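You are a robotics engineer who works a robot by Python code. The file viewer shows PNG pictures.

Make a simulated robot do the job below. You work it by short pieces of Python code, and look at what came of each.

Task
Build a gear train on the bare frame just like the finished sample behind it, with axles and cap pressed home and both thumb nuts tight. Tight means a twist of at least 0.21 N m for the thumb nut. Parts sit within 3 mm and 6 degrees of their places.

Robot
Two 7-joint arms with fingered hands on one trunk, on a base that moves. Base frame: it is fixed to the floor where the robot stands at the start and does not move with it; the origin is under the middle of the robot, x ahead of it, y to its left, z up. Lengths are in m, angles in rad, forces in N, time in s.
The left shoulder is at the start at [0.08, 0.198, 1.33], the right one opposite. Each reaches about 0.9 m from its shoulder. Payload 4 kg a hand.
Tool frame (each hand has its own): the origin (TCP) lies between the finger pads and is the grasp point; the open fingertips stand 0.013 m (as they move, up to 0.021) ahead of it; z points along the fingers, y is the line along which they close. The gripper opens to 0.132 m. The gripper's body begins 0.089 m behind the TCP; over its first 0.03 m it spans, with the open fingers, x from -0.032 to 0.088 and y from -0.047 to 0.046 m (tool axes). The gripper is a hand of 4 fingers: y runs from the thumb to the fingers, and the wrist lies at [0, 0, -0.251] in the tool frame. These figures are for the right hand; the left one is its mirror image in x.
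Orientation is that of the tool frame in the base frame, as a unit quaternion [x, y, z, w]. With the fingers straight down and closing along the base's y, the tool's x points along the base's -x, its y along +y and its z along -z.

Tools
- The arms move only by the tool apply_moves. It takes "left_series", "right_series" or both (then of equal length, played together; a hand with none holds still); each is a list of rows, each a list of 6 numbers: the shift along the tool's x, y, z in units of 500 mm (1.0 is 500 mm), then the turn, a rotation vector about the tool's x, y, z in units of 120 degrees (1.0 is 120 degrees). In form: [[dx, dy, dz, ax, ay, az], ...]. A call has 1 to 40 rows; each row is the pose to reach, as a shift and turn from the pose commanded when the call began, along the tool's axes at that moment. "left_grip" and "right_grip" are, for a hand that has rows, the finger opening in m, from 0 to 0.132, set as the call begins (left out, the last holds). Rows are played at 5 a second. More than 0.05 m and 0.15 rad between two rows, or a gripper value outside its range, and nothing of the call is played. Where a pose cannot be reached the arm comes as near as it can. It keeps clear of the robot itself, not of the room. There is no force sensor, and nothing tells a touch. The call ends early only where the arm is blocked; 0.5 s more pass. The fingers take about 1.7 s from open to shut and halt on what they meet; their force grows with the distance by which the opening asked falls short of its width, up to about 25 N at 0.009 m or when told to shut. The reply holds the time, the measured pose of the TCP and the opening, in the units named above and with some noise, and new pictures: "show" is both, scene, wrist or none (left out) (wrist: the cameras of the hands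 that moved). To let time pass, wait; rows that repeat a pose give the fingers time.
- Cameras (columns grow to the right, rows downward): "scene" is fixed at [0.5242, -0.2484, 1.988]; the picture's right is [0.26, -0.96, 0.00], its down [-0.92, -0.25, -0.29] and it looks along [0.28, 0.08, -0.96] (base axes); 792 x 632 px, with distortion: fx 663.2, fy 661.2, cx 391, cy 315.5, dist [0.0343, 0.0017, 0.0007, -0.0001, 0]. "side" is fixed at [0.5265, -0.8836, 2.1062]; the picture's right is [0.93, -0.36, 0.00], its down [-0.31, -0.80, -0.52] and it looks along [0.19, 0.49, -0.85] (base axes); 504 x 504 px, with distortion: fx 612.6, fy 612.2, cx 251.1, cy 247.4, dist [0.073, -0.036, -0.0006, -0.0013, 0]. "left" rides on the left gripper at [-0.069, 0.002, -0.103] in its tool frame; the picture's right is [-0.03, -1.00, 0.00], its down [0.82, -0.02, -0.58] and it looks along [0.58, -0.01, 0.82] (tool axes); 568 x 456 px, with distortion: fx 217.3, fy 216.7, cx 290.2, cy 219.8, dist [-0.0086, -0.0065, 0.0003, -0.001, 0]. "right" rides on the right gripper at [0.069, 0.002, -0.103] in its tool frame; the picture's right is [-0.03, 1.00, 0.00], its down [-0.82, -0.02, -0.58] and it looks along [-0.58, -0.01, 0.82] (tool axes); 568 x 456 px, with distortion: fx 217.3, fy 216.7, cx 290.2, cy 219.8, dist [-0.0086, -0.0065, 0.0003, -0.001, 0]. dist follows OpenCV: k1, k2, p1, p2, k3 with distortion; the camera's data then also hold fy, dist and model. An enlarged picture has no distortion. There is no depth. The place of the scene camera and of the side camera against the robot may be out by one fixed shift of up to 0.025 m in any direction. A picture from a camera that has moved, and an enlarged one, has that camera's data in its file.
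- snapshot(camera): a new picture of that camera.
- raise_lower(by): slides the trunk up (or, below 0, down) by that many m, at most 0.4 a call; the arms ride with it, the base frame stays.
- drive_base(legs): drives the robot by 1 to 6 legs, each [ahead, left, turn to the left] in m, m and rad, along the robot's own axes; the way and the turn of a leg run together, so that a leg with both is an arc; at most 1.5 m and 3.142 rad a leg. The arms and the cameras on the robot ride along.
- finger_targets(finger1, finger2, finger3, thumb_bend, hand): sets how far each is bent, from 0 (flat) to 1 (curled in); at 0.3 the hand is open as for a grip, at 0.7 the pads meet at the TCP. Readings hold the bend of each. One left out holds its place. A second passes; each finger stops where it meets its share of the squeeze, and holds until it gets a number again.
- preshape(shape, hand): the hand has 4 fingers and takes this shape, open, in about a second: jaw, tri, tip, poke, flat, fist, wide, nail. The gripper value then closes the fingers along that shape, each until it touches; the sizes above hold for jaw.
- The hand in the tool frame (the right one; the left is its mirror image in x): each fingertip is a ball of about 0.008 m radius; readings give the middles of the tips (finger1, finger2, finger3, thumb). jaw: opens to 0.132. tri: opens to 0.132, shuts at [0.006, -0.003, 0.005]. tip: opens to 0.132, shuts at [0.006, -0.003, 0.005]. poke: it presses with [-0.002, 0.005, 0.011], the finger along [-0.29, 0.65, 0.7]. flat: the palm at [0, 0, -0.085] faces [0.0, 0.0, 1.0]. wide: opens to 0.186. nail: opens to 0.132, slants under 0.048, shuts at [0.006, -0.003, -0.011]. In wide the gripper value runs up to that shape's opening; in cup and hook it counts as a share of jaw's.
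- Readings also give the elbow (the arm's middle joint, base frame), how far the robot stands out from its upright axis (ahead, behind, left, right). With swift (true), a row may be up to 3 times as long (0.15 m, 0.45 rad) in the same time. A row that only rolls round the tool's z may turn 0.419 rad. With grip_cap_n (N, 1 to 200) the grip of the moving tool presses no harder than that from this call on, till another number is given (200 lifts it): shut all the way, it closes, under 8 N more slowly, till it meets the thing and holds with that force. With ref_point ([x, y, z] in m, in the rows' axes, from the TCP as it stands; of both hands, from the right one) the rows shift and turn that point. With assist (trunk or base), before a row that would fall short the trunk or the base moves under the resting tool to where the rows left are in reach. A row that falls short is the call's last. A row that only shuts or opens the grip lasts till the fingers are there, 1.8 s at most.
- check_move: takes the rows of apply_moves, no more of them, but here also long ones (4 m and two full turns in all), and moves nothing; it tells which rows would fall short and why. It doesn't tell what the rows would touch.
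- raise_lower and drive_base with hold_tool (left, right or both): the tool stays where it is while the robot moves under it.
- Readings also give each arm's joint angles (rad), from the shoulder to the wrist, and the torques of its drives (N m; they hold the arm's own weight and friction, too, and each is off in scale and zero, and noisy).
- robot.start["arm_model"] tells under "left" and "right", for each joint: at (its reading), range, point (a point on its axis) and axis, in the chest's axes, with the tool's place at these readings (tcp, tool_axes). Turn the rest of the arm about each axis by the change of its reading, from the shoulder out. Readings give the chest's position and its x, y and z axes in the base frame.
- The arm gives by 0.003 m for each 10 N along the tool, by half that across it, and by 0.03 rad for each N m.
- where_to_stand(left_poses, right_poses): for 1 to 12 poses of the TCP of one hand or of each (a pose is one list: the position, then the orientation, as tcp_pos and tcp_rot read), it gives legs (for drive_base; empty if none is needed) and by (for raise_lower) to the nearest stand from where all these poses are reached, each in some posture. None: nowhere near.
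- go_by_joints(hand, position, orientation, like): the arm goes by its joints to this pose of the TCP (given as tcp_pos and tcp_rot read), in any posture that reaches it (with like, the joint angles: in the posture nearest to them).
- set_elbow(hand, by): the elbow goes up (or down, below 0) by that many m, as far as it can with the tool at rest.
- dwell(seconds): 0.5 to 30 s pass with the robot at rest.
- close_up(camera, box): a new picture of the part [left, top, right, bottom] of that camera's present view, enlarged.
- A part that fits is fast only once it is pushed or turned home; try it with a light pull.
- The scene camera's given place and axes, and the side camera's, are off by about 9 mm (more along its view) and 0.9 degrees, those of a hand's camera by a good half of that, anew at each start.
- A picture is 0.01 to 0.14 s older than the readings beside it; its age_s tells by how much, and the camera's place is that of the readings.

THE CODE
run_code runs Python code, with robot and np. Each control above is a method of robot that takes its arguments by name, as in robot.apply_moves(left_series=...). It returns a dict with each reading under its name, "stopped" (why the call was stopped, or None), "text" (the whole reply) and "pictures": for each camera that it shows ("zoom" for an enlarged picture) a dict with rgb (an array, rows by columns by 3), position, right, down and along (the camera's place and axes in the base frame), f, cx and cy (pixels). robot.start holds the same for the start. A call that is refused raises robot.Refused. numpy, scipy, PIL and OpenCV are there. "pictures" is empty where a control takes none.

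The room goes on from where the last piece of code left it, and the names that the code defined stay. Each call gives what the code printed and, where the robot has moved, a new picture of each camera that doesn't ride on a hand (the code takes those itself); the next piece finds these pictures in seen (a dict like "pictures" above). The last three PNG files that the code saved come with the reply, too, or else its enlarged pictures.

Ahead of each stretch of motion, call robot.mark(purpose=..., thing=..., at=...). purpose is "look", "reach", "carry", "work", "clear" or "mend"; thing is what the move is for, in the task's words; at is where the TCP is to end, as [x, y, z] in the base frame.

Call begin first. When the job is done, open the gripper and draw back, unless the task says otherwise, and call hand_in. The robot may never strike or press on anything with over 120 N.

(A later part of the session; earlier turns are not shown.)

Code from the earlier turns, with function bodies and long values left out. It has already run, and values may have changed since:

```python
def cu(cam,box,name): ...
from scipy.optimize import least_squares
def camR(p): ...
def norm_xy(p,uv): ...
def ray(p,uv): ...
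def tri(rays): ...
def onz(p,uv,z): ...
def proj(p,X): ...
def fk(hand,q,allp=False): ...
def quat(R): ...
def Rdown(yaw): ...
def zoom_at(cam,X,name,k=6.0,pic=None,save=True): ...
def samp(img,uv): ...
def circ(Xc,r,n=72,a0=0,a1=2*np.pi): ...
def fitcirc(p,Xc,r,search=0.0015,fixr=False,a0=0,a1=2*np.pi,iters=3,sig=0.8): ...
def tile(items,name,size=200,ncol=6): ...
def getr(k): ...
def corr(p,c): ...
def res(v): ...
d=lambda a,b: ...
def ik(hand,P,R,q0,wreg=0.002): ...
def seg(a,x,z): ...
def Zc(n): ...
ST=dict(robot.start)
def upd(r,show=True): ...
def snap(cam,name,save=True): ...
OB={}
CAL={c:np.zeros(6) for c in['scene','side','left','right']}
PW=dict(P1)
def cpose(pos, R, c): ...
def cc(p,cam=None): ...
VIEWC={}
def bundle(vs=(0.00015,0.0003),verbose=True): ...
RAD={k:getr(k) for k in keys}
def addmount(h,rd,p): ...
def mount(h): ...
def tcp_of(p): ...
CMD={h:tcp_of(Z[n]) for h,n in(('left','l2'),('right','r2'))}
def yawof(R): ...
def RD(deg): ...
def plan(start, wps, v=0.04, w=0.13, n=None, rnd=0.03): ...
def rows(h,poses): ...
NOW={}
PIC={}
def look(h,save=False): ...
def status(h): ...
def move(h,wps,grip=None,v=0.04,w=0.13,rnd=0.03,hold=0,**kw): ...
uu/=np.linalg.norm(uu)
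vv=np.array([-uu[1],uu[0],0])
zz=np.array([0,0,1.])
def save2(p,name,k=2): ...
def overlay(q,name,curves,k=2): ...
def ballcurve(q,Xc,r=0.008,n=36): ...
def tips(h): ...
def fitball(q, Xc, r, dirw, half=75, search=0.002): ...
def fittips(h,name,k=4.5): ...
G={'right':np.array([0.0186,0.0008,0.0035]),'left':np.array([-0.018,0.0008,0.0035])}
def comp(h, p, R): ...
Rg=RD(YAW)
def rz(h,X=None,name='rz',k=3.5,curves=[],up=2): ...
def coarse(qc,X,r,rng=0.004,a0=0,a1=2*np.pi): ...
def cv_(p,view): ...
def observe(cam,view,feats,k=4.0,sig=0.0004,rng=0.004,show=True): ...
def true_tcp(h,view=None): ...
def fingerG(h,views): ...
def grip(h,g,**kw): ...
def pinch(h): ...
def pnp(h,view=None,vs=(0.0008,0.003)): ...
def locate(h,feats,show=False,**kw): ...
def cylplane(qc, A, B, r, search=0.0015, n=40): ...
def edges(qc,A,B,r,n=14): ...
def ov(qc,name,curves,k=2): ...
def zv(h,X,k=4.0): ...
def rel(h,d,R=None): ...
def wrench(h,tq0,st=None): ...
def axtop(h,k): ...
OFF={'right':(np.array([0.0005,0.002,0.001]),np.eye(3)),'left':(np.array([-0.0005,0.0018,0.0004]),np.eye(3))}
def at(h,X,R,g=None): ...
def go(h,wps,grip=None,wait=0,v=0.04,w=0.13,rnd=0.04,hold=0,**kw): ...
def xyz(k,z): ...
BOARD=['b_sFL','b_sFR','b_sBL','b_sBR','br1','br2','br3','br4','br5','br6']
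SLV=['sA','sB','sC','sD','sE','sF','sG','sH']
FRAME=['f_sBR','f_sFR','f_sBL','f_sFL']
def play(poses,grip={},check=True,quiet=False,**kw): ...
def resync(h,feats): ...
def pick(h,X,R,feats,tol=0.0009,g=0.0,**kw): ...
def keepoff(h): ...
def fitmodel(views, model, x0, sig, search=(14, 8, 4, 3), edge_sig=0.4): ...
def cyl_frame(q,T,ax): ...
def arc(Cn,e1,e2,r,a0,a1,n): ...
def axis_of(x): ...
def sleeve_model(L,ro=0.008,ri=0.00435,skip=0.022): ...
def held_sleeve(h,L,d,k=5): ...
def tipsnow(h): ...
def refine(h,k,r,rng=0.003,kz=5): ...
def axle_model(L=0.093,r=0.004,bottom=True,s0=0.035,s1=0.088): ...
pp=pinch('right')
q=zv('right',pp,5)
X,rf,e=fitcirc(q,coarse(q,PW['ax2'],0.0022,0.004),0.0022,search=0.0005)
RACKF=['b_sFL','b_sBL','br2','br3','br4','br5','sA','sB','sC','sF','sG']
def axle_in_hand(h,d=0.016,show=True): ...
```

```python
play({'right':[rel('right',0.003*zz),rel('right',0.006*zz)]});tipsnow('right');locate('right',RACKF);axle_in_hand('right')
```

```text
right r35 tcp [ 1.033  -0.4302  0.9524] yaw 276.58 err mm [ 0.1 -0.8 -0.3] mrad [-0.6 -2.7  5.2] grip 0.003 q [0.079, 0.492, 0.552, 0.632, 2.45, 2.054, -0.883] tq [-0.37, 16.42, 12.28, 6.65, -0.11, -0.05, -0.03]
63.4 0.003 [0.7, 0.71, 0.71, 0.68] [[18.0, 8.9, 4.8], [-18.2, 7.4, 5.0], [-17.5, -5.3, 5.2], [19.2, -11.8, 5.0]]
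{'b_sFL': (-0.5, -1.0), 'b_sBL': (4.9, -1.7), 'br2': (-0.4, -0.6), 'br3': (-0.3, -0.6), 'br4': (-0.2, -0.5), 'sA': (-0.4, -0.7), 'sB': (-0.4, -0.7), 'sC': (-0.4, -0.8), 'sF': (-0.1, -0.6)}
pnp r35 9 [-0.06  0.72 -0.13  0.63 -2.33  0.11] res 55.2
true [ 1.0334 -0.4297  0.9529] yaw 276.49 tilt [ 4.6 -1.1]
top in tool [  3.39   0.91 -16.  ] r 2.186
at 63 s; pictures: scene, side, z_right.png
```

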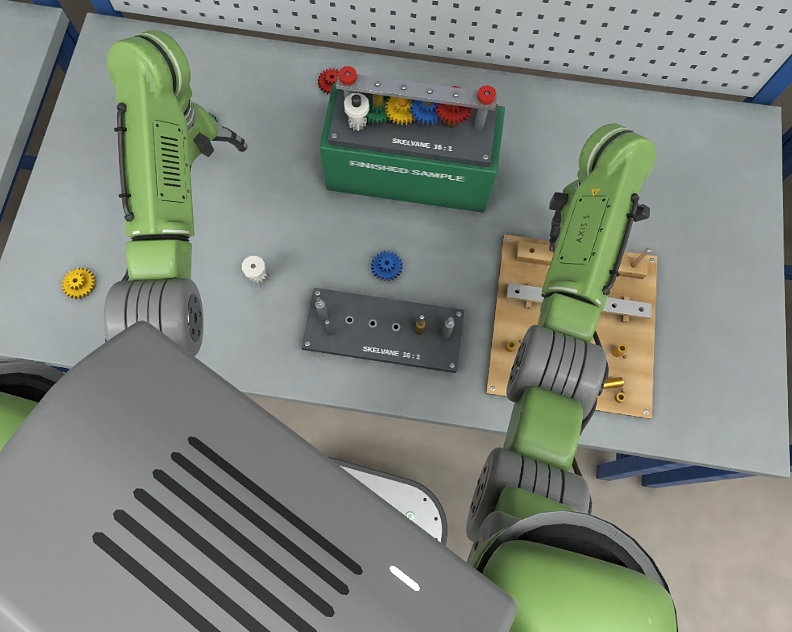

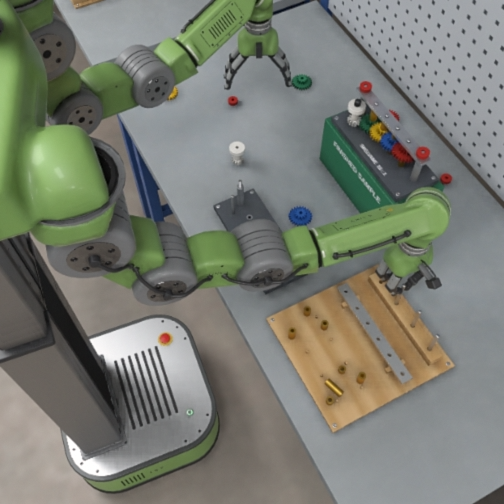

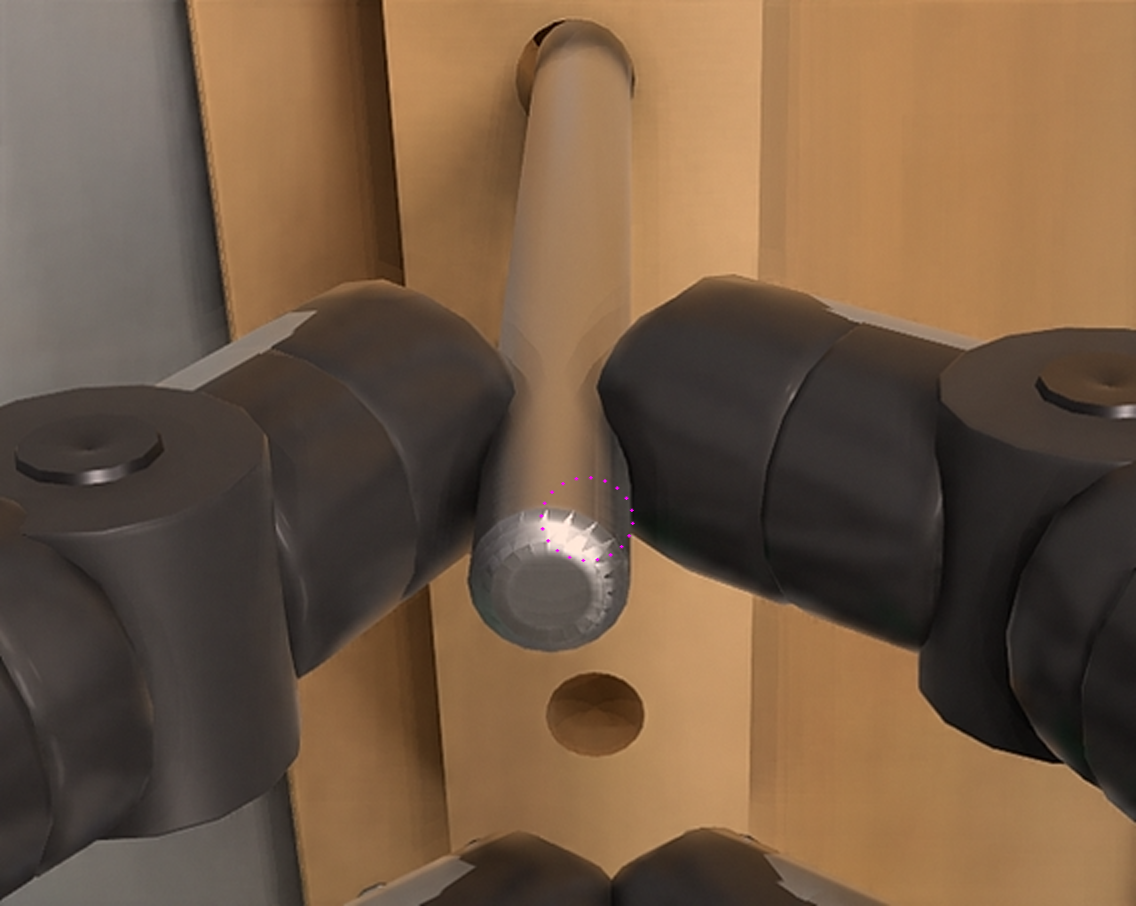

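```python
OB.pop(('b_sBL','right','r35'),None);pnp('right');NOW['right']=true_tcp('right');keepoff('right');pn=pinch('right')
go('right',[at('right',pn+0.04*zz,Rg),at('right',xyz(PW['h3']+0.06*vv,0.985),Rg),at('right',xyz('h3',0.98),Rg),at('right',xyz('h3',0.958),Rg)],v=0.035);tipsnow('right')
def axle_end(k,feats):
    locate('right',feats);keepoff('right');pp=pinch('right');look('left');locate('left',['nut1','white','f_sBL','f_sFL','h1','h2','blue'])
    T=pp+0.016*zz;A=pp-0.02*zz;B=pp-0.07*zz;Nn=[];Q={}
    for c in('right','side','left'):
        qc=zv(c,pp-(0.035 if c=='right' else 0.06)*zz,4.5 if c=='right' else 6);nn,o,a,b=cylplane(qc,A,B,0.004,0.003);print(c,nn,round((a-A)@nn*1000,2),round((b-B)@nn*1000,2));Q[c]=qc;Nn.append((nn,(a-A)@nn,(b-B)@nn))
    M=np.array([n[0][:2] for n in Nn]);da=np.linalg.lstsq(M,[n[1] for n in Nn],rcond=None)[0];db=np.linalg.lstsq(M,[n[2] for n in Nn],rcond=None)[0];print('lines',da*1000,db*1000)
    m=axle_model();dy=(db-da)/0.05*[1,0]
    x,e=fitmodel([Q['right']],m,np.r_[T[:2]+(da*[1,0]-dy*0.036),T[2],-dy],np.array([0.001,0.0007,0.0005,0.03,0.03]),search=(10,6,4,3))
    E=x[:3]-0.093*axis_of(x);print('model: top-pinch',((x[:3]-pp)*1000).round(2),'tilt',np.degrees(x[3:]).round(2),'end-hole',((E-PW[k])*1000).round(2),'pinch-hole',((pp-PW[k])*1000).round(2),'res',round(e,2))
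    for c in Q:ov(Q[c],'z_'+c,m(x,Q[c])+[circ(PW[k],0.0075,24)],1.5)
    return x[:3],E
T,E=axle_end('h3',FRAME+['h1','h2','h3','white'])
```

```text
pnp r35 8 [-0.21  0.61  0.    0.9  -1.77  0.98] res 1.0
right r36 tcp [ 0.8296 -0.1716  0.9607] yaw 276.48 err mm [ 1.  -0.4  0.6] mrad [-0.3 -1.6  3.5] grip 0.0029 q [-0.557, -0.202, 0.937, 1.173, 2.194, 2.449, -0.503] tq [-0.2, 8.94, 11.12, 6.81, -0.03, -0.14, 0.02]
67.5 0.0029 [0.7, 0.71, 0.71, 0.68] [[18.0, 8.9, 4.8], [-18.2, 7.4, 5.0], [-17.5, -5.3, 5.2], [19.2, -11.8, 5.0]]
{'f_sBL': (-3.8, 4.5), 'h1': (0.7, -0.7), 'h3': (0.7, -0.8), 'white': (0.9, 0.2)}
pnp r36 4 [0.58 0.74 0.84 1.   0.03 0.12] res 40.5
true [ 0.8289 -0.1707  0.9604] yaw 276.47 tilt [ 1.6 -1.3]
{'nut1': (-1.1, -1.3), 'white': (-1.2, -1.1), 'f_sBL': (-1.3, -1.2), 'f_sFL': (-1.3, -1.0), 'h1': (-1.4, -1.1), 'h2': (-1.4, -1.2), 'blue': (-1.4, -1.1)}
pnp l37 7 [ 0.64 -0.88 -0.99  0.84  0.71 -0.28] res 0.4
true [0.9499 0.1619 1.0296] yaw 251.85 tilt [ 2.5 -2.9]
right [ 0.9999  0.0017 -0.0133] 0.75 0.08
side [ 0.9099 -0.4147 -0.01  ] 0.25 -0.25
left [-0.9505  0.3105  0.0083] -0.42 0.0
lines [0.752 1.016] [0.109  0.6593]
model: top-pinch [ 1.16  0.76 15.99] tilt [0.67 0.09] end-hole [-0.11  1.53 12.96] pinch-hole [-0.18  0.91 89.96] res 0.23
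at 68 s; pictures: scene, side, z_right.png, z_side.png, z_left.png
```

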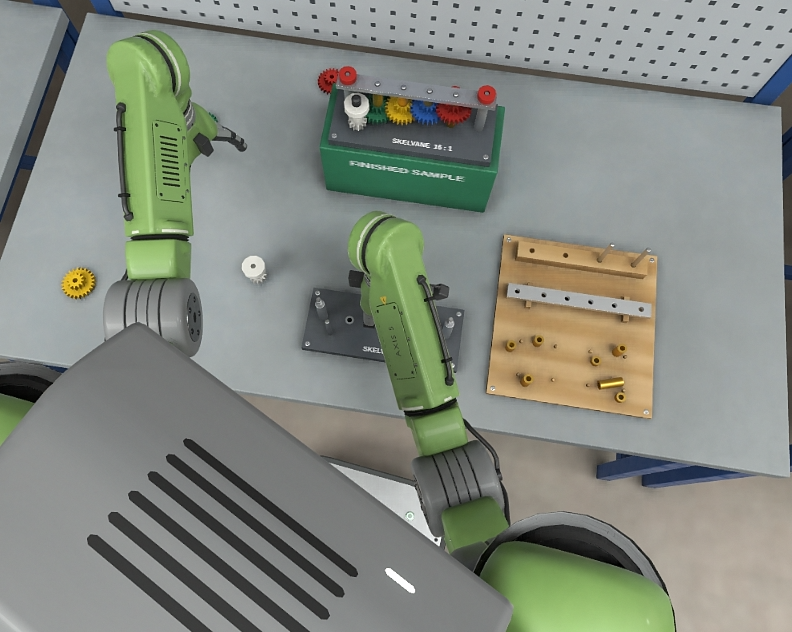

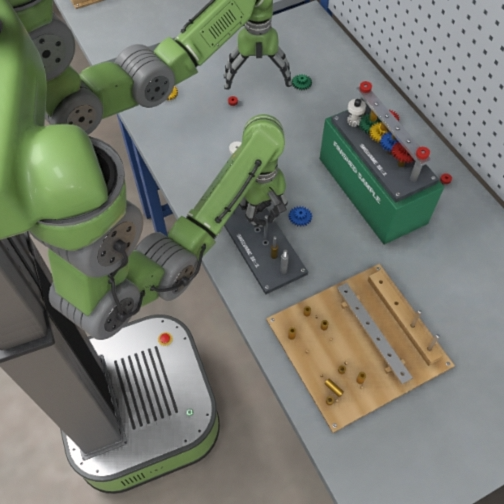

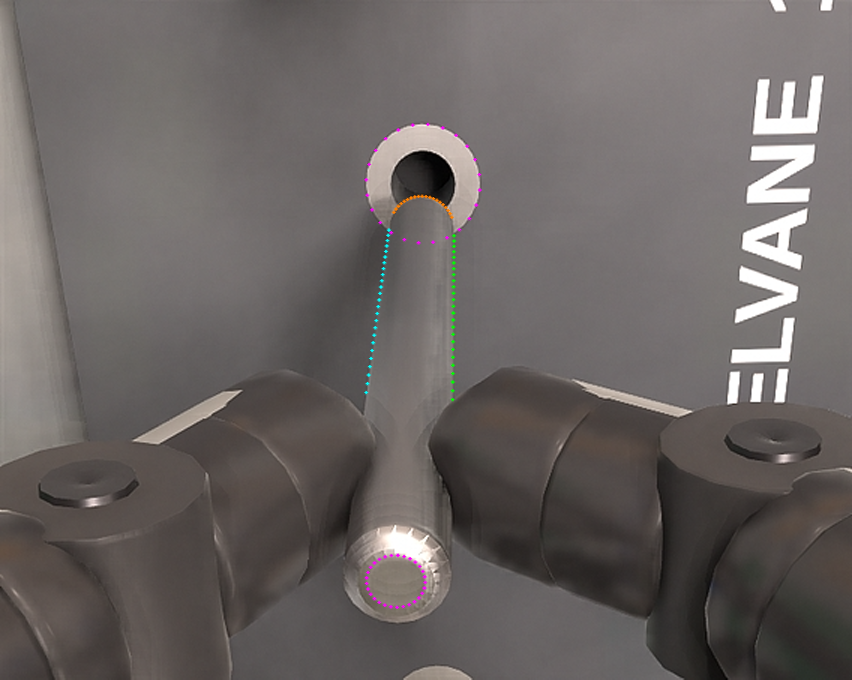

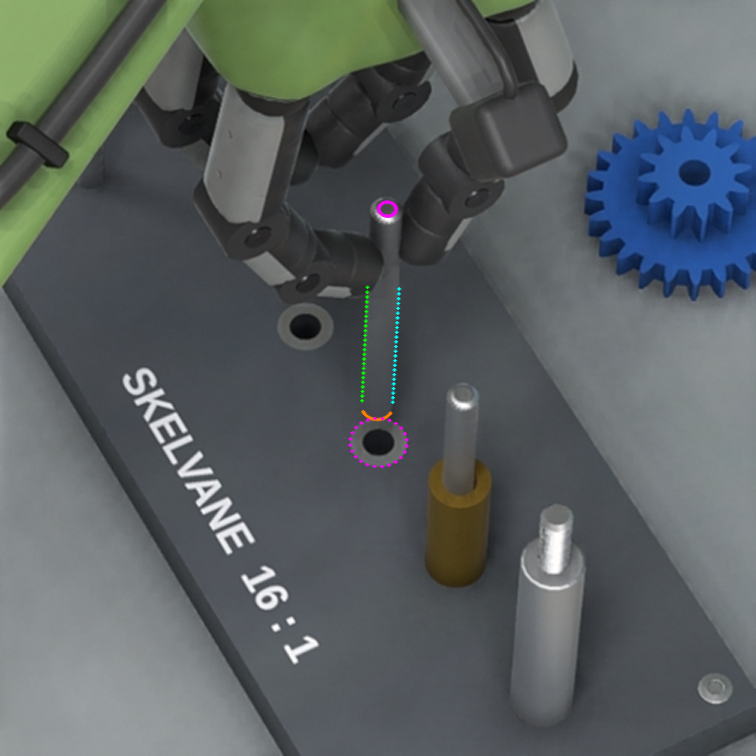

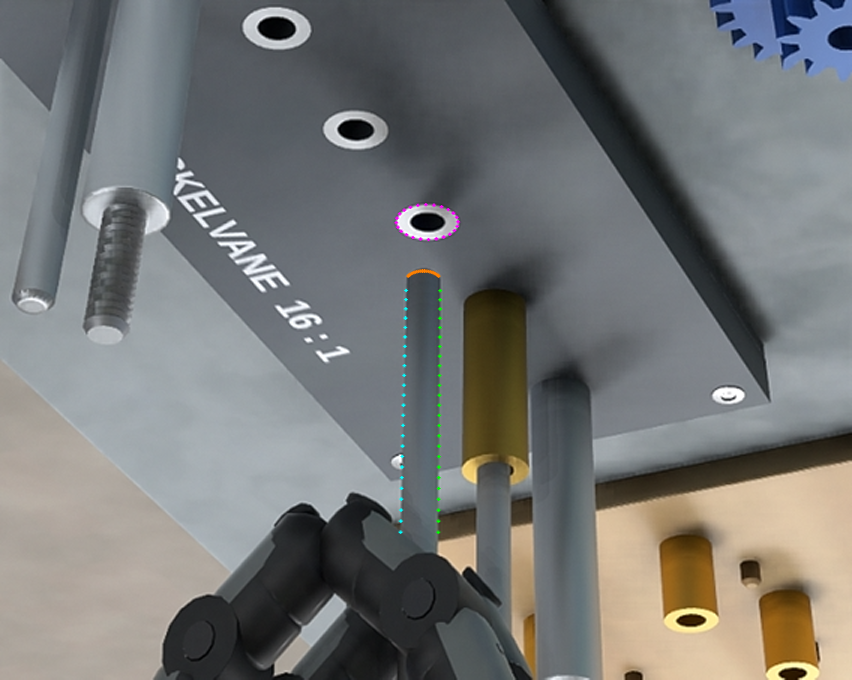

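```python
def pnp(h,view=None,vs=(0.0008,0.003)):
    view=view or PIC[h]['name']
    for it in range(6):
        L=[(k[0],b) for k,b in OB.items() if k[2]==view]
        def f(v):
            r=[]
            for k,(pos,R,n,sg) in L:
                pos,R=cpose(pos,R,CAL[h]+v);q=(PW[k]-pos)@R;r+=list((q[:2]/q[2]-n)/sg)
            return np.r_[r,v[:3]/vs[0],v[3:]/vs[1]]
        o=least_squares(f,np.zeros(6),x_scale=0.001,loss='soft_l1',f_scale=2);VIEWC[view]=o.x
        if L and np.abs(o.fun[:-6]).max()>4:k=L[np.abs(o.fun[:-6]).argmax()//2][0];print('drop',k);del OB[(k,h,view)]
        else:break
    print('pnp',view,len(L),(o.x*1000).round(2),'res',np.abs(o.fun[:-6]).max().round(1) if L else None)
for i in range(1,5):PW['t%d'%i]=PW['h%d'%i]+0.0801*zz;RAD['t%d'%i]=0.00214
def insert_axle(k,T,E):
    pp=pinch('right');e1=PW[k]-E;e1[2]=0;A=T+(E-T)*16/93;e2=PW[k]-A;e2[2]=0;g=E[2]-PW[k][2];tq0=np.array(ST['right_joint torques'])
    robot.mark(purpose='work',thing='axle',at=list(NOW['right'][0]+e2-(g+0.013)*zz))
    p0,R0=CMD['right'];P=lambda e,d:(p0+e-d*zz,R0)
    play({'right':[P(e1,g*0.4),P(e1,g-0.003),P(e1,g+0.001),P(e1*0.7+0.3*e2,g+0.004),P(e1*0.3+0.7*e2,g+0.007)]});print('F',wrench('right',tq0).round(1));tipsnow('right')
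    locate('right',FRAME+['h1','h2','h3','h4','white']);axtop('right',k)
    return lambda d:P(e2,g+d),tq0
Pf,tq0=insert_axle('h3',T,E)
```

```text
right r38 tcp [ 0.8297 -0.1728  0.9411] yaw 276.42 err mm [1.6 0.  0.9] mrad [-0.5 -0.5  2.5] grip 0.004 q [-0.552, -0.185, 0.864, 1.187, 2.25, 2.37, -0.45] tq [-0.56, 8.77, 11.44, 6.98, -0.07, -0.05, 0.01]
F [-1.4 -0.3  1.4]
69.0 0.004 [0.69, 0.7, 0.71, 0.68] [[17.9, 9.2, 4.6], [-17.8, 7.7, 5.1], [-17.5, -5.3, 5.2], [19.2, -11.8, 5.0]]
{'f_sBL': (1.2, 1.6), 'h2': (4.2, 4.3), 'h3': (0.7, 0.5), 'h4': (-1.0, 3.8), 'white': (1.5, 3.6)}
drop h2
drop h3
drop f_sBL
pnp r38 2 [-0.17 -2.31 -2.58  3.13  1.63 -8.05] res 0.2
true [ 0.83   -0.1765  0.9416] yaw 276.85 tilt [ 4.1 -3.3]
top above plate mm [ 1.8  0.1 75. ] pinch [ 1.  -4.9 71.2]
at 69 s; pictures: scene, side, z_right.png
```

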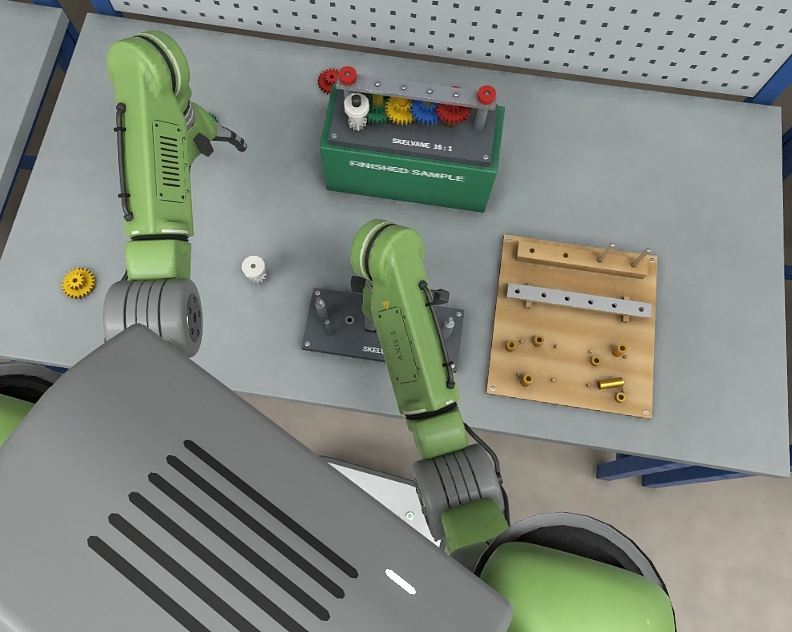

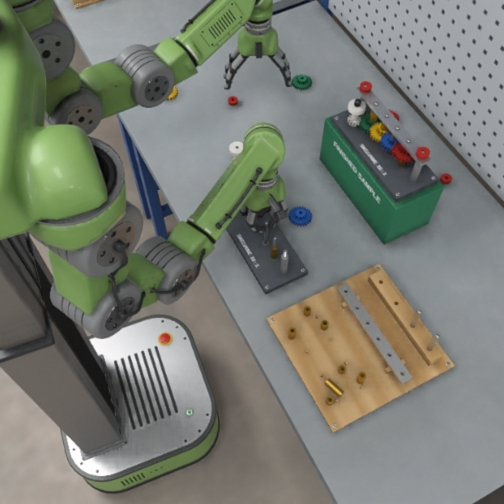

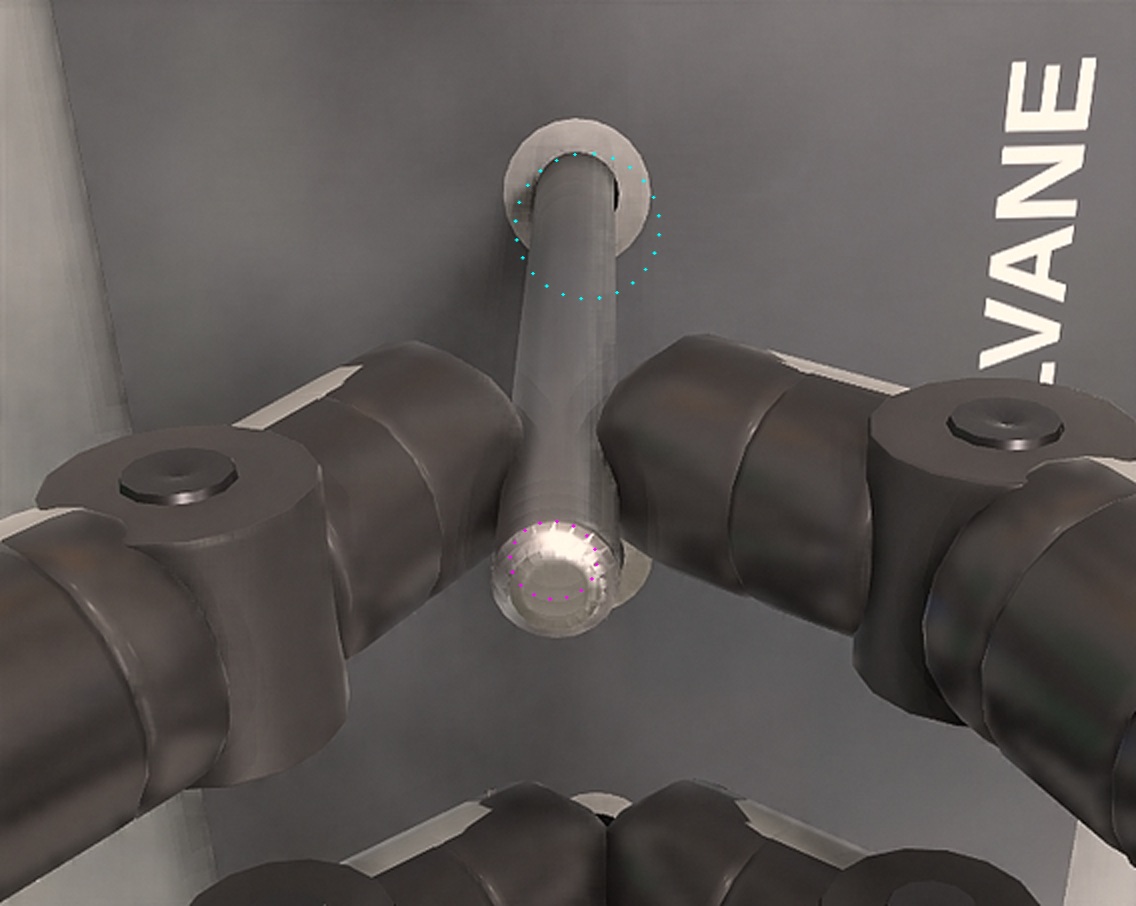

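```python
play({'right':[Pf(0.009),Pf(0.012),Pf(0.015),Pf(0.0175)]},grip_cap_n=14);print('F',wrench('right',tq0).round(1));tipsnow('right')
def axtop(h,k):
    q=zv('side',PW[k]+0.05*zz,6);ov(q,'z_side',[circ(PW[k]+0.0801*zz,0.0022,12),circ(PW[k],0.0075,24)],2)
    q=zv(h,PW[k]+0.05*zz,4);ov(q,'z_right',[circ(PW[k]+0.0801*zz,0.0022,12),circ(PW[k],0.0075,24)],1.5);print('pinch',((pinch(h)-PW[k])*1000).round(1))
locate('right',['f_sBL','h3','white','t4'],show=True);axtop('right','h3')
```

```text
right r39 tcp [ 0.8282 -0.1746  0.9331] yaw 276.46 err mm [ 0.4 -1.8  3.4] mrad [-1.8 -5.   3.2] grip 0.0041 q [-0.553, -0.18, 0.838, 1.192, 2.271, 2.339, -0.428] tq [-0.85, 7.12, 8.51, 4.39, -0.04, 0.05, -0.05]
F [ 1.6  2.6 -8.3]
70.3 0.0041 [0.7, 0.71, 0.72, 0.68] [[18.7, 7.7, 5.2], [-18.2, 7.0, 4.3], [-18.5, -4.0, 5.3], [18.8, -10.2, 5.1]]
{'f_sBL': (0.0, -1.4), 'h3': (-0.2, -1.8), 'white': (0.1, -0.5), 't4': (-0.2, -1.8)}
pnp r39 4 [-0.38  1.01  1.64 -0.94  0.53 -0.43] res 1.0
true [ 0.8284 -0.1727  0.9324] yaw 276.50 tilt [ 4.8 -0.9]
pinch [-0.7 -1.2 61.9]
at 70 s; pictures: scene, side, fit_r39.png, z_side.png, z_right.png
```

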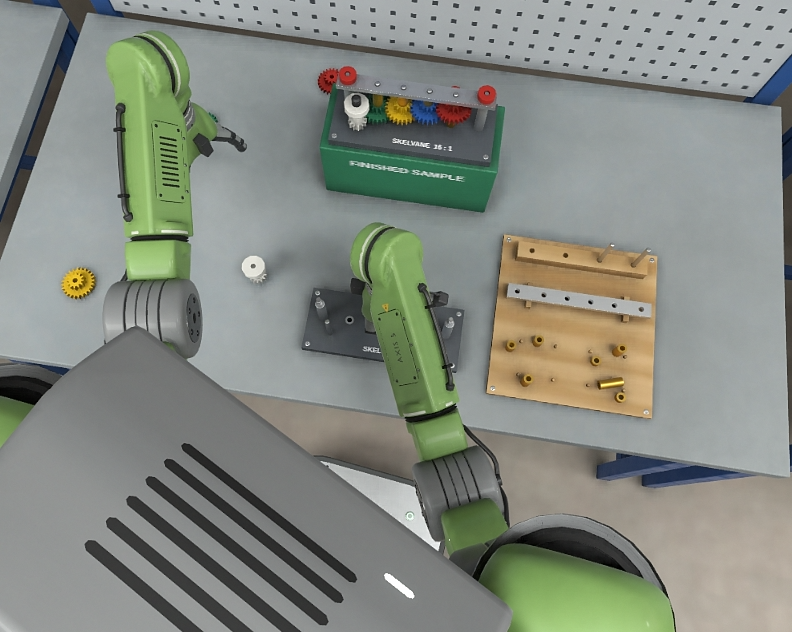

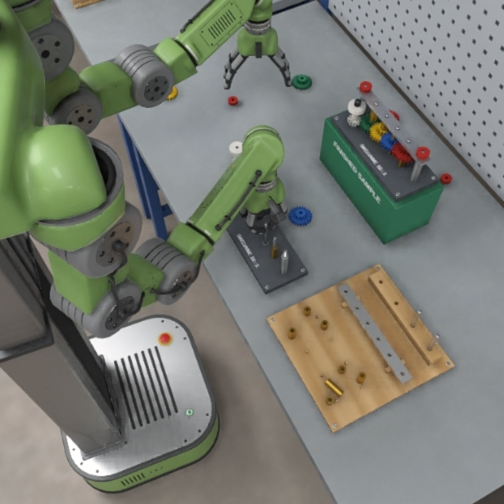

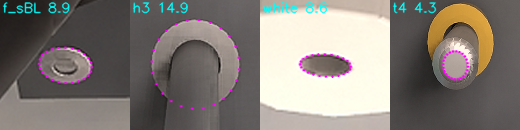

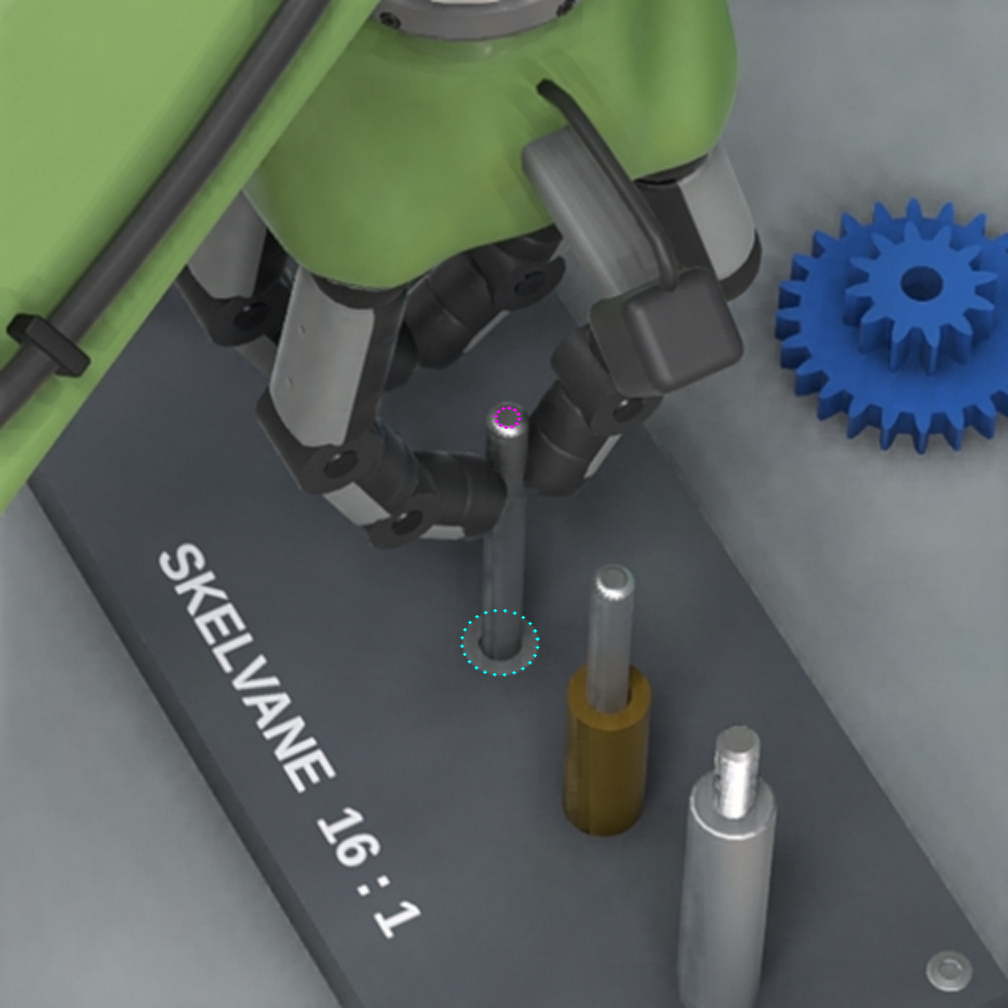

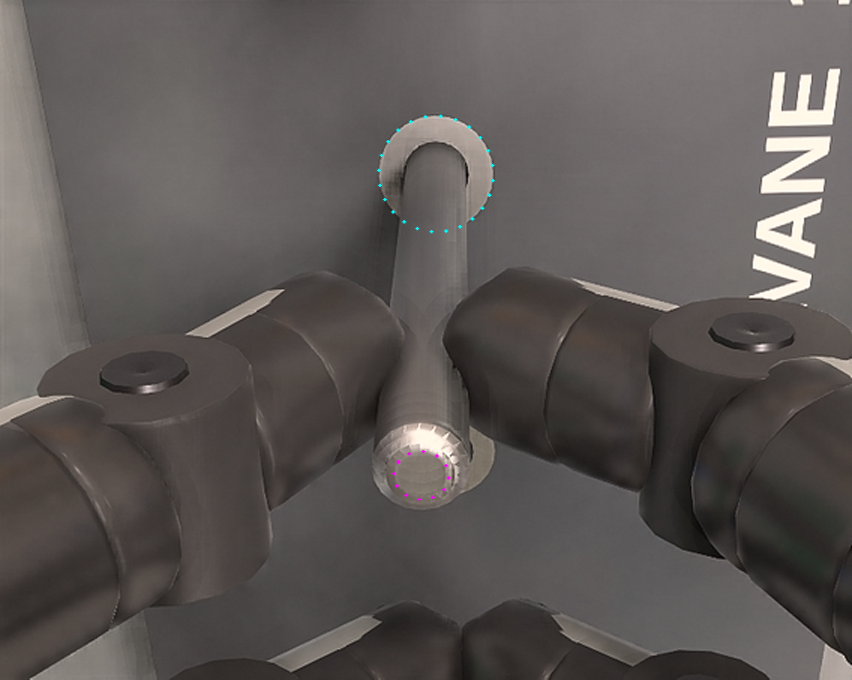

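```python
play({'right':[Pf(0.013),Pf(0.0095)]});print('F',wrench('right',tq0).round(1));tipsnow('right')
locate('right',['f_sBL','h3','white','t4']);axtop('right','h3')
```

```text
right r40 tcp [ 0.8278 -0.1746  0.9354] yaw 276.41 err mm [ 0.  -1.7 -2.3] mrad [-1.6 -0.4  2.2] grip 0.0023 q [-0.552, -0.187, 0.852, 1.192, 2.262, 2.356, -0.44] tq [0.06, 10.03, 12.34, 7.86, -0.22, -0.17, 0.07]
F [-0.2 -0.9  3.5]
71.2 0.0023 [0.7, 0.71, 0.72, 0.68] [[18.7, 7.7, 5.2], [-18.1, 7.0, 3.9], [-18.5, -4.0, 5.3], [19.2, -10.1, 4.8]]
{'f_sBL': (-0.3, -1.6), 'h3': (-0.7, -1.5), 'white': (-0.1, -1.9), 't4': (-0.8, -1.3)}
pnp r40 4 [-0.91  0.62  0.93 -2.14  1.35 -1.76] res 1.0
true [ 0.8285 -0.1733  0.9352] yaw 276.53 tilt [0.2 0.5]
pinch [-0.6 -1.7 64.7]
at 71 s; pictures: scene, side, z_side.png, z_right.png
```

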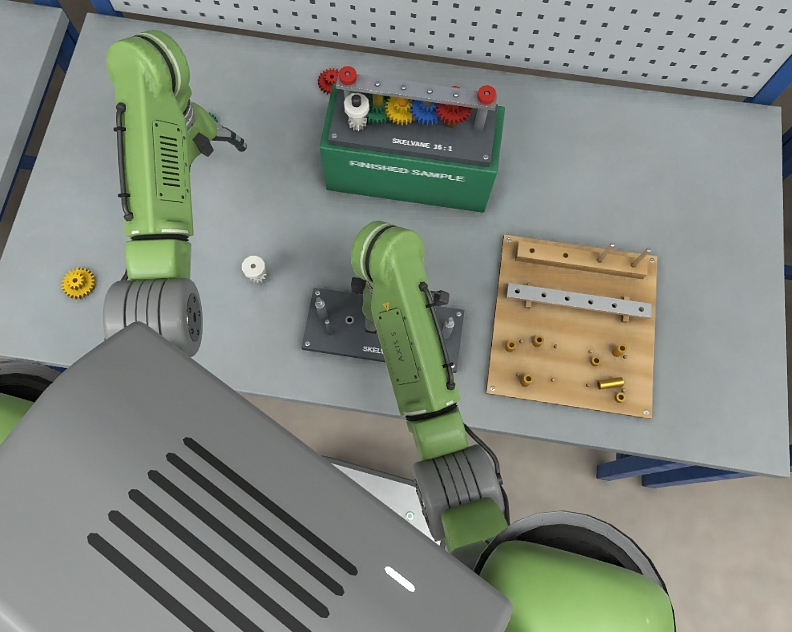

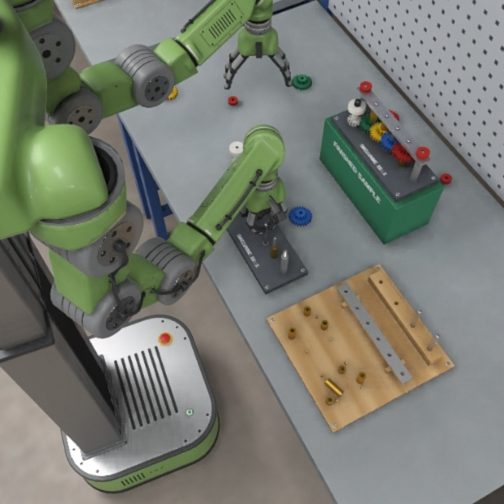

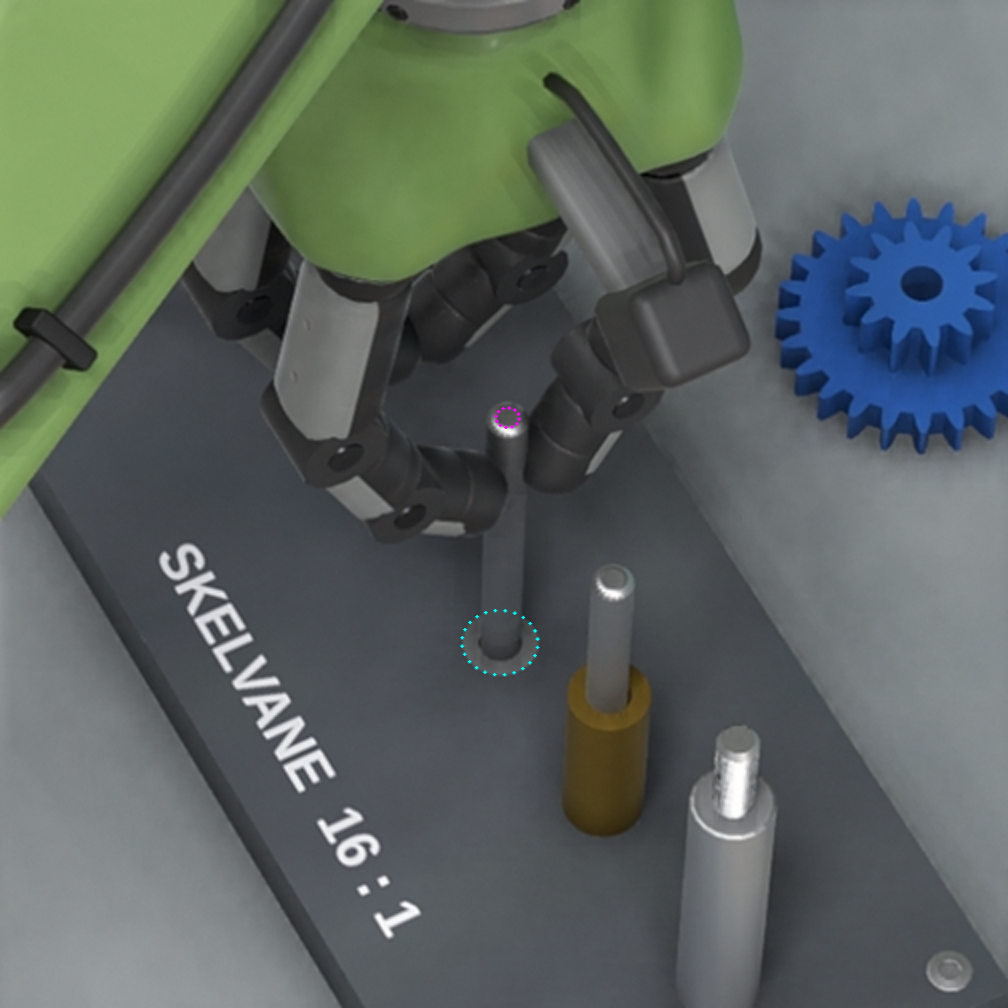

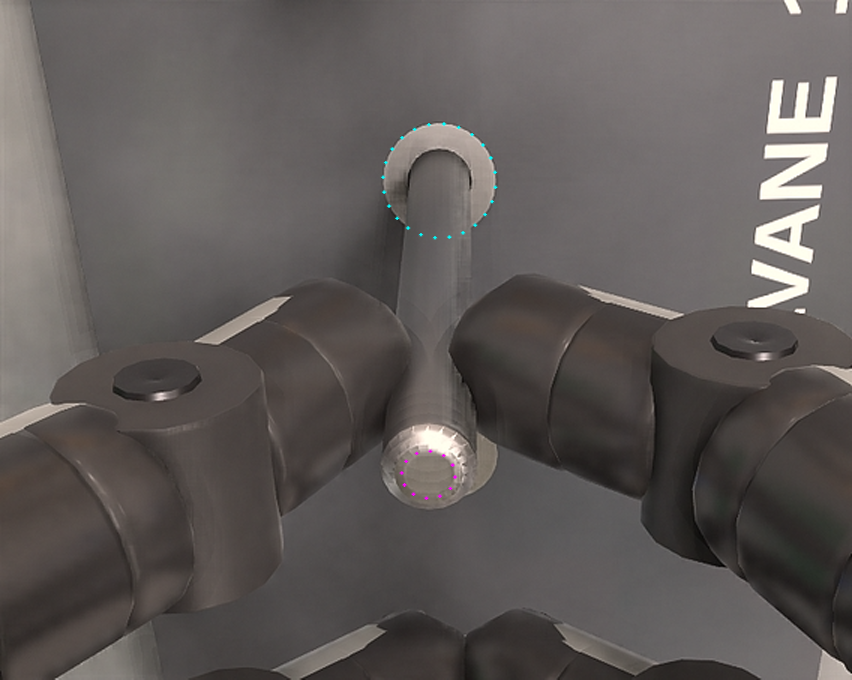

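```python
G['right']=np.array([0.0186,0.0005,0.0022]);OFF['right']=(np.array([0.0008,-0.0015,0.0003]),np.eye(3))
SLV=[k for k in SLV if k!='sD']
def reach_sleeve(k,R,frm,zsafe=0.985,g=0.03,wait=1,Rmid=None):
    robot.mark(purpose='reach',thing='spacer sleeve',at=list(at('right',PW[k],R)[0]))
    pn=pinch('right');R0=CMD['right'][1];d=PW[k]-pn;d[2]=0;L=np.linalg.norm(d)
    go('right',[at('right',xyz(pn,zsafe),R0),at('right',xyz(PW[k]-d/L*min(0.05,L/2),zsafe-0.01),R if Rmid is None else Rmid),at('right',PW[k]+0.04*zz,R),at('right',PW[k]+0.014*zz,R)],grip=g,wait=wait)
reach_sleeve('sC',Rg,'h3')
locate('right',BOARD+SLV+FRAME,show=True);keepoff('right');print(pinch('right')-PW['sC']);save2(PIC['right'],'R',1.5)
```

```text
right r41 tcp [ 0.7943 -0.4099  0.907 ] yaw 276.42 err mm [ 1.1 -1.6  1.2] mrad [ 0.7 -2.1  2.4] grip 0.03 q [0.072, -0.564, 0.937, 1.398, 2.361, 2.206, -0.965] tq [-1.03, 4.15, 9.59, 7.02, -0.09, -0.15, 0.06]
{'b_sFL': (0.4, -1.6), 'br1': (1.1, -1.5), 'br2': (0.9, -2.0), 'sB': (0.6, -1.9), 'sC': (0.4, -1.7), 'f_sFR': (0.4, -1.0)}
pnp r41 6 [ 0.01  1.62  1.5   1.99  1.47 -0.45] res 1.6
true [ 0.794  -0.4079  0.9065] yaw 276.49 tilt [ 1.3 -1.3]
[-0.      0.0019  0.0145]
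at 75 s; pictures: scene, side, fit_r41.png, R.png
```

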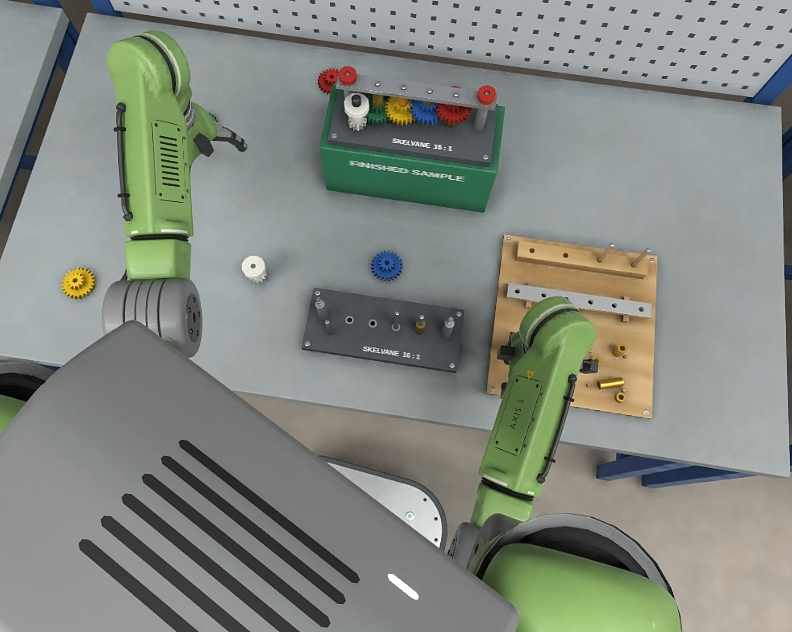

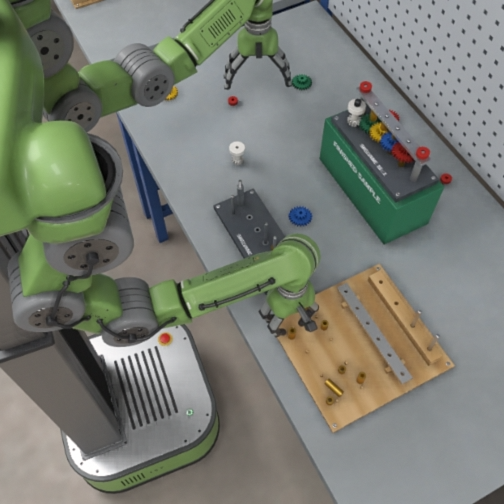

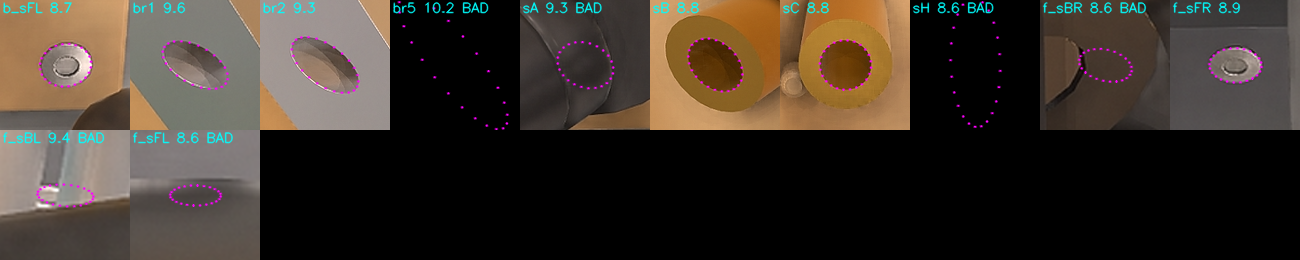

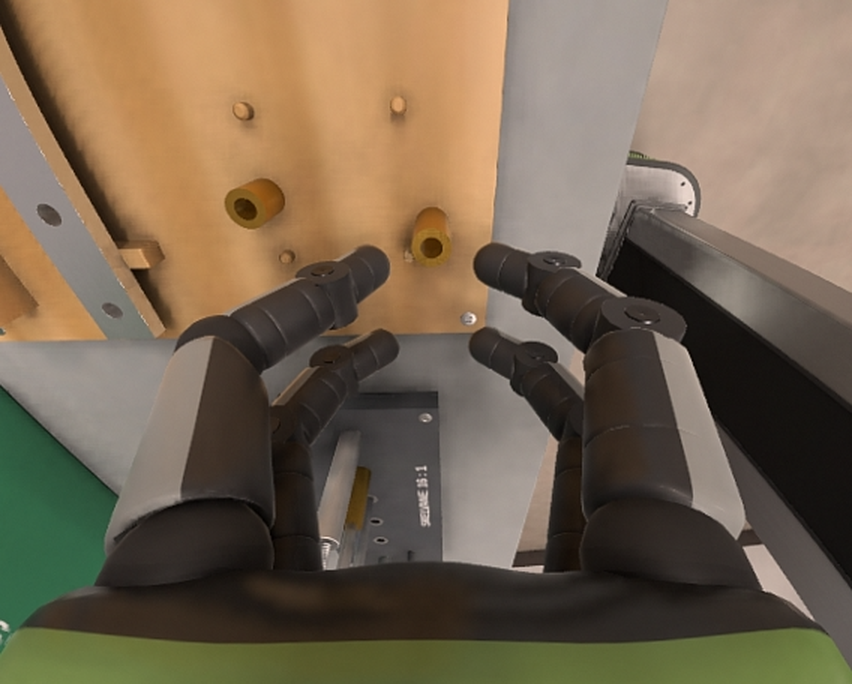

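```python
pick('right',PW['sC']-0.008*zz,Rg,['b_sFL','br1','br2','sB','sC','f_sFR'],grip_cap_n=4)
def carry_sleeve(k,L,d,R,zc=None,via=None,Rmid=None,hov=0.007):
    robot.mark(purpose='carry',thing='spacer sleeve',at=list(at('right',xyz(k,0.95),R)[0]))
    pn=pinch('right');R0=CMD['right'][1];zc=zc or 0.9586+0.013+L-d
    ps=[CMD['right']]*2+[rel('right',t*zz) for t in(0.003,0.009,0.018)];dd=PW[k]-pn;dd[2]=0
    mid=xyz(pn+dd*0.4,zc) if via is None else xyz(via,zc)
    ps+=plan(ps[-1],[at('right',xyz(pn,max(pn[2]+0.05,zc-0.04)),R0),at('right',mid,R if Rmid is None else Rmid),at('right',xyz(k,zc),R),at('right',xyz(k,0.9484+hov+L-d),R)],v=0.035,rnd=0.03)
    play({'right':ps});tipsnow('right')
carry_sleeve('h3',0.030,0.008,Rg);SLV.remove('sC')
locate('right',FRAME+['h1','t4','white'],show=True);keepoff('right');T,B=held_sleeve('right',0.030,0.008);print('B-axle top',(B-PW['t3'])*1000,'T',(T-PW['h3'])*1000)
```

```text
right r42 tcp [ 0.7936 -0.4113  0.884 ] yaw 276.47 err mm [ 0.3 -1.   0.7] mrad [ 0.  -0.4  3.3] grip 0.03 q [0.079, -0.532, 0.869, 1.381, 2.412, 2.121, -0.922] tq [-0.41, 3.98, 9.46, 7.02, 0.0, -0.17, 0.04]
{'br1': (0.6, -0.6), 'sB': (0.1, -0.9), 'sC': (-0.1, -0.7), 'f_sFR': (-0.1, 0.0)}
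pnp r42 4 [-0.31  0.74  0.9   1.86  0.75 -0.72] res 1.0
true [ 0.7937 -0.4103  0.8836] yaw 276.52 tilt [ 0.4 -1.8]
miss in tool mm [-0.45 -0.31 -0.47]
right r43 tcp [ 0.7931 -0.4111  0.884 ] yaw 276.45 err mm [-0.1 -0.9  0.7] mrad [-0.  -1.1  3. ] grip 0.009 q [0.079, -0.534, 0.869, 1.381, 2.414, 2.121, -0.92] tq [-0.11, 5.0, 9.5, 6.57, -0.06, -0.09, -0.02]
[[0.0183, 0.0139, 0.0063], [-0.0183, 0.0094, 0.0059], [-0.0185, -0.0092, 0.006], [0.0193, -0.0151, 0.005]]
right r44 tcp [ 0.8283 -0.1736  0.9789] yaw 276.39 err mm [-0.3 -2.4 -0.4] mrad [-0.5  0.2  2. ] grip 0.0073 q [-0.553, -0.192, 0.937, 1.196, 2.14, 2.524, -0.56] tq [-0.56, 10.26, 11.16, 6.99, -0.06, -0.15, 0.02]
81.1 0.0073 [0.67, 0.71, 0.71, 0.66] [[18.3, 13.2, 4.6], [-17.5, 6.1, 5.0], [-18.7, -6.0, 5.3], [18.9, -13.4, 4.8]]
{'h1': (0.1, -1.6), 't4': (-0.2, -1.6), 'white': (0.3, -1.0)}
pnp r44 3 [-0.55  1.22  1.03  0.14  2.01 -0.  ] res 0.8
true [ 0.8285 -0.172   0.9788] yaw 276.46 tilt [-1.8 -0.8]
top-pinch [-0.26  0.42  8.45] tilt deg [-0.5  0.8] res 0.22
B-axle top [-0.5902 -0.699   6.6673] T [ -0.8621  -0.2853 116.7632]
at 81 s; pictures: scene, side, fit_r44.png, z_right.png
```

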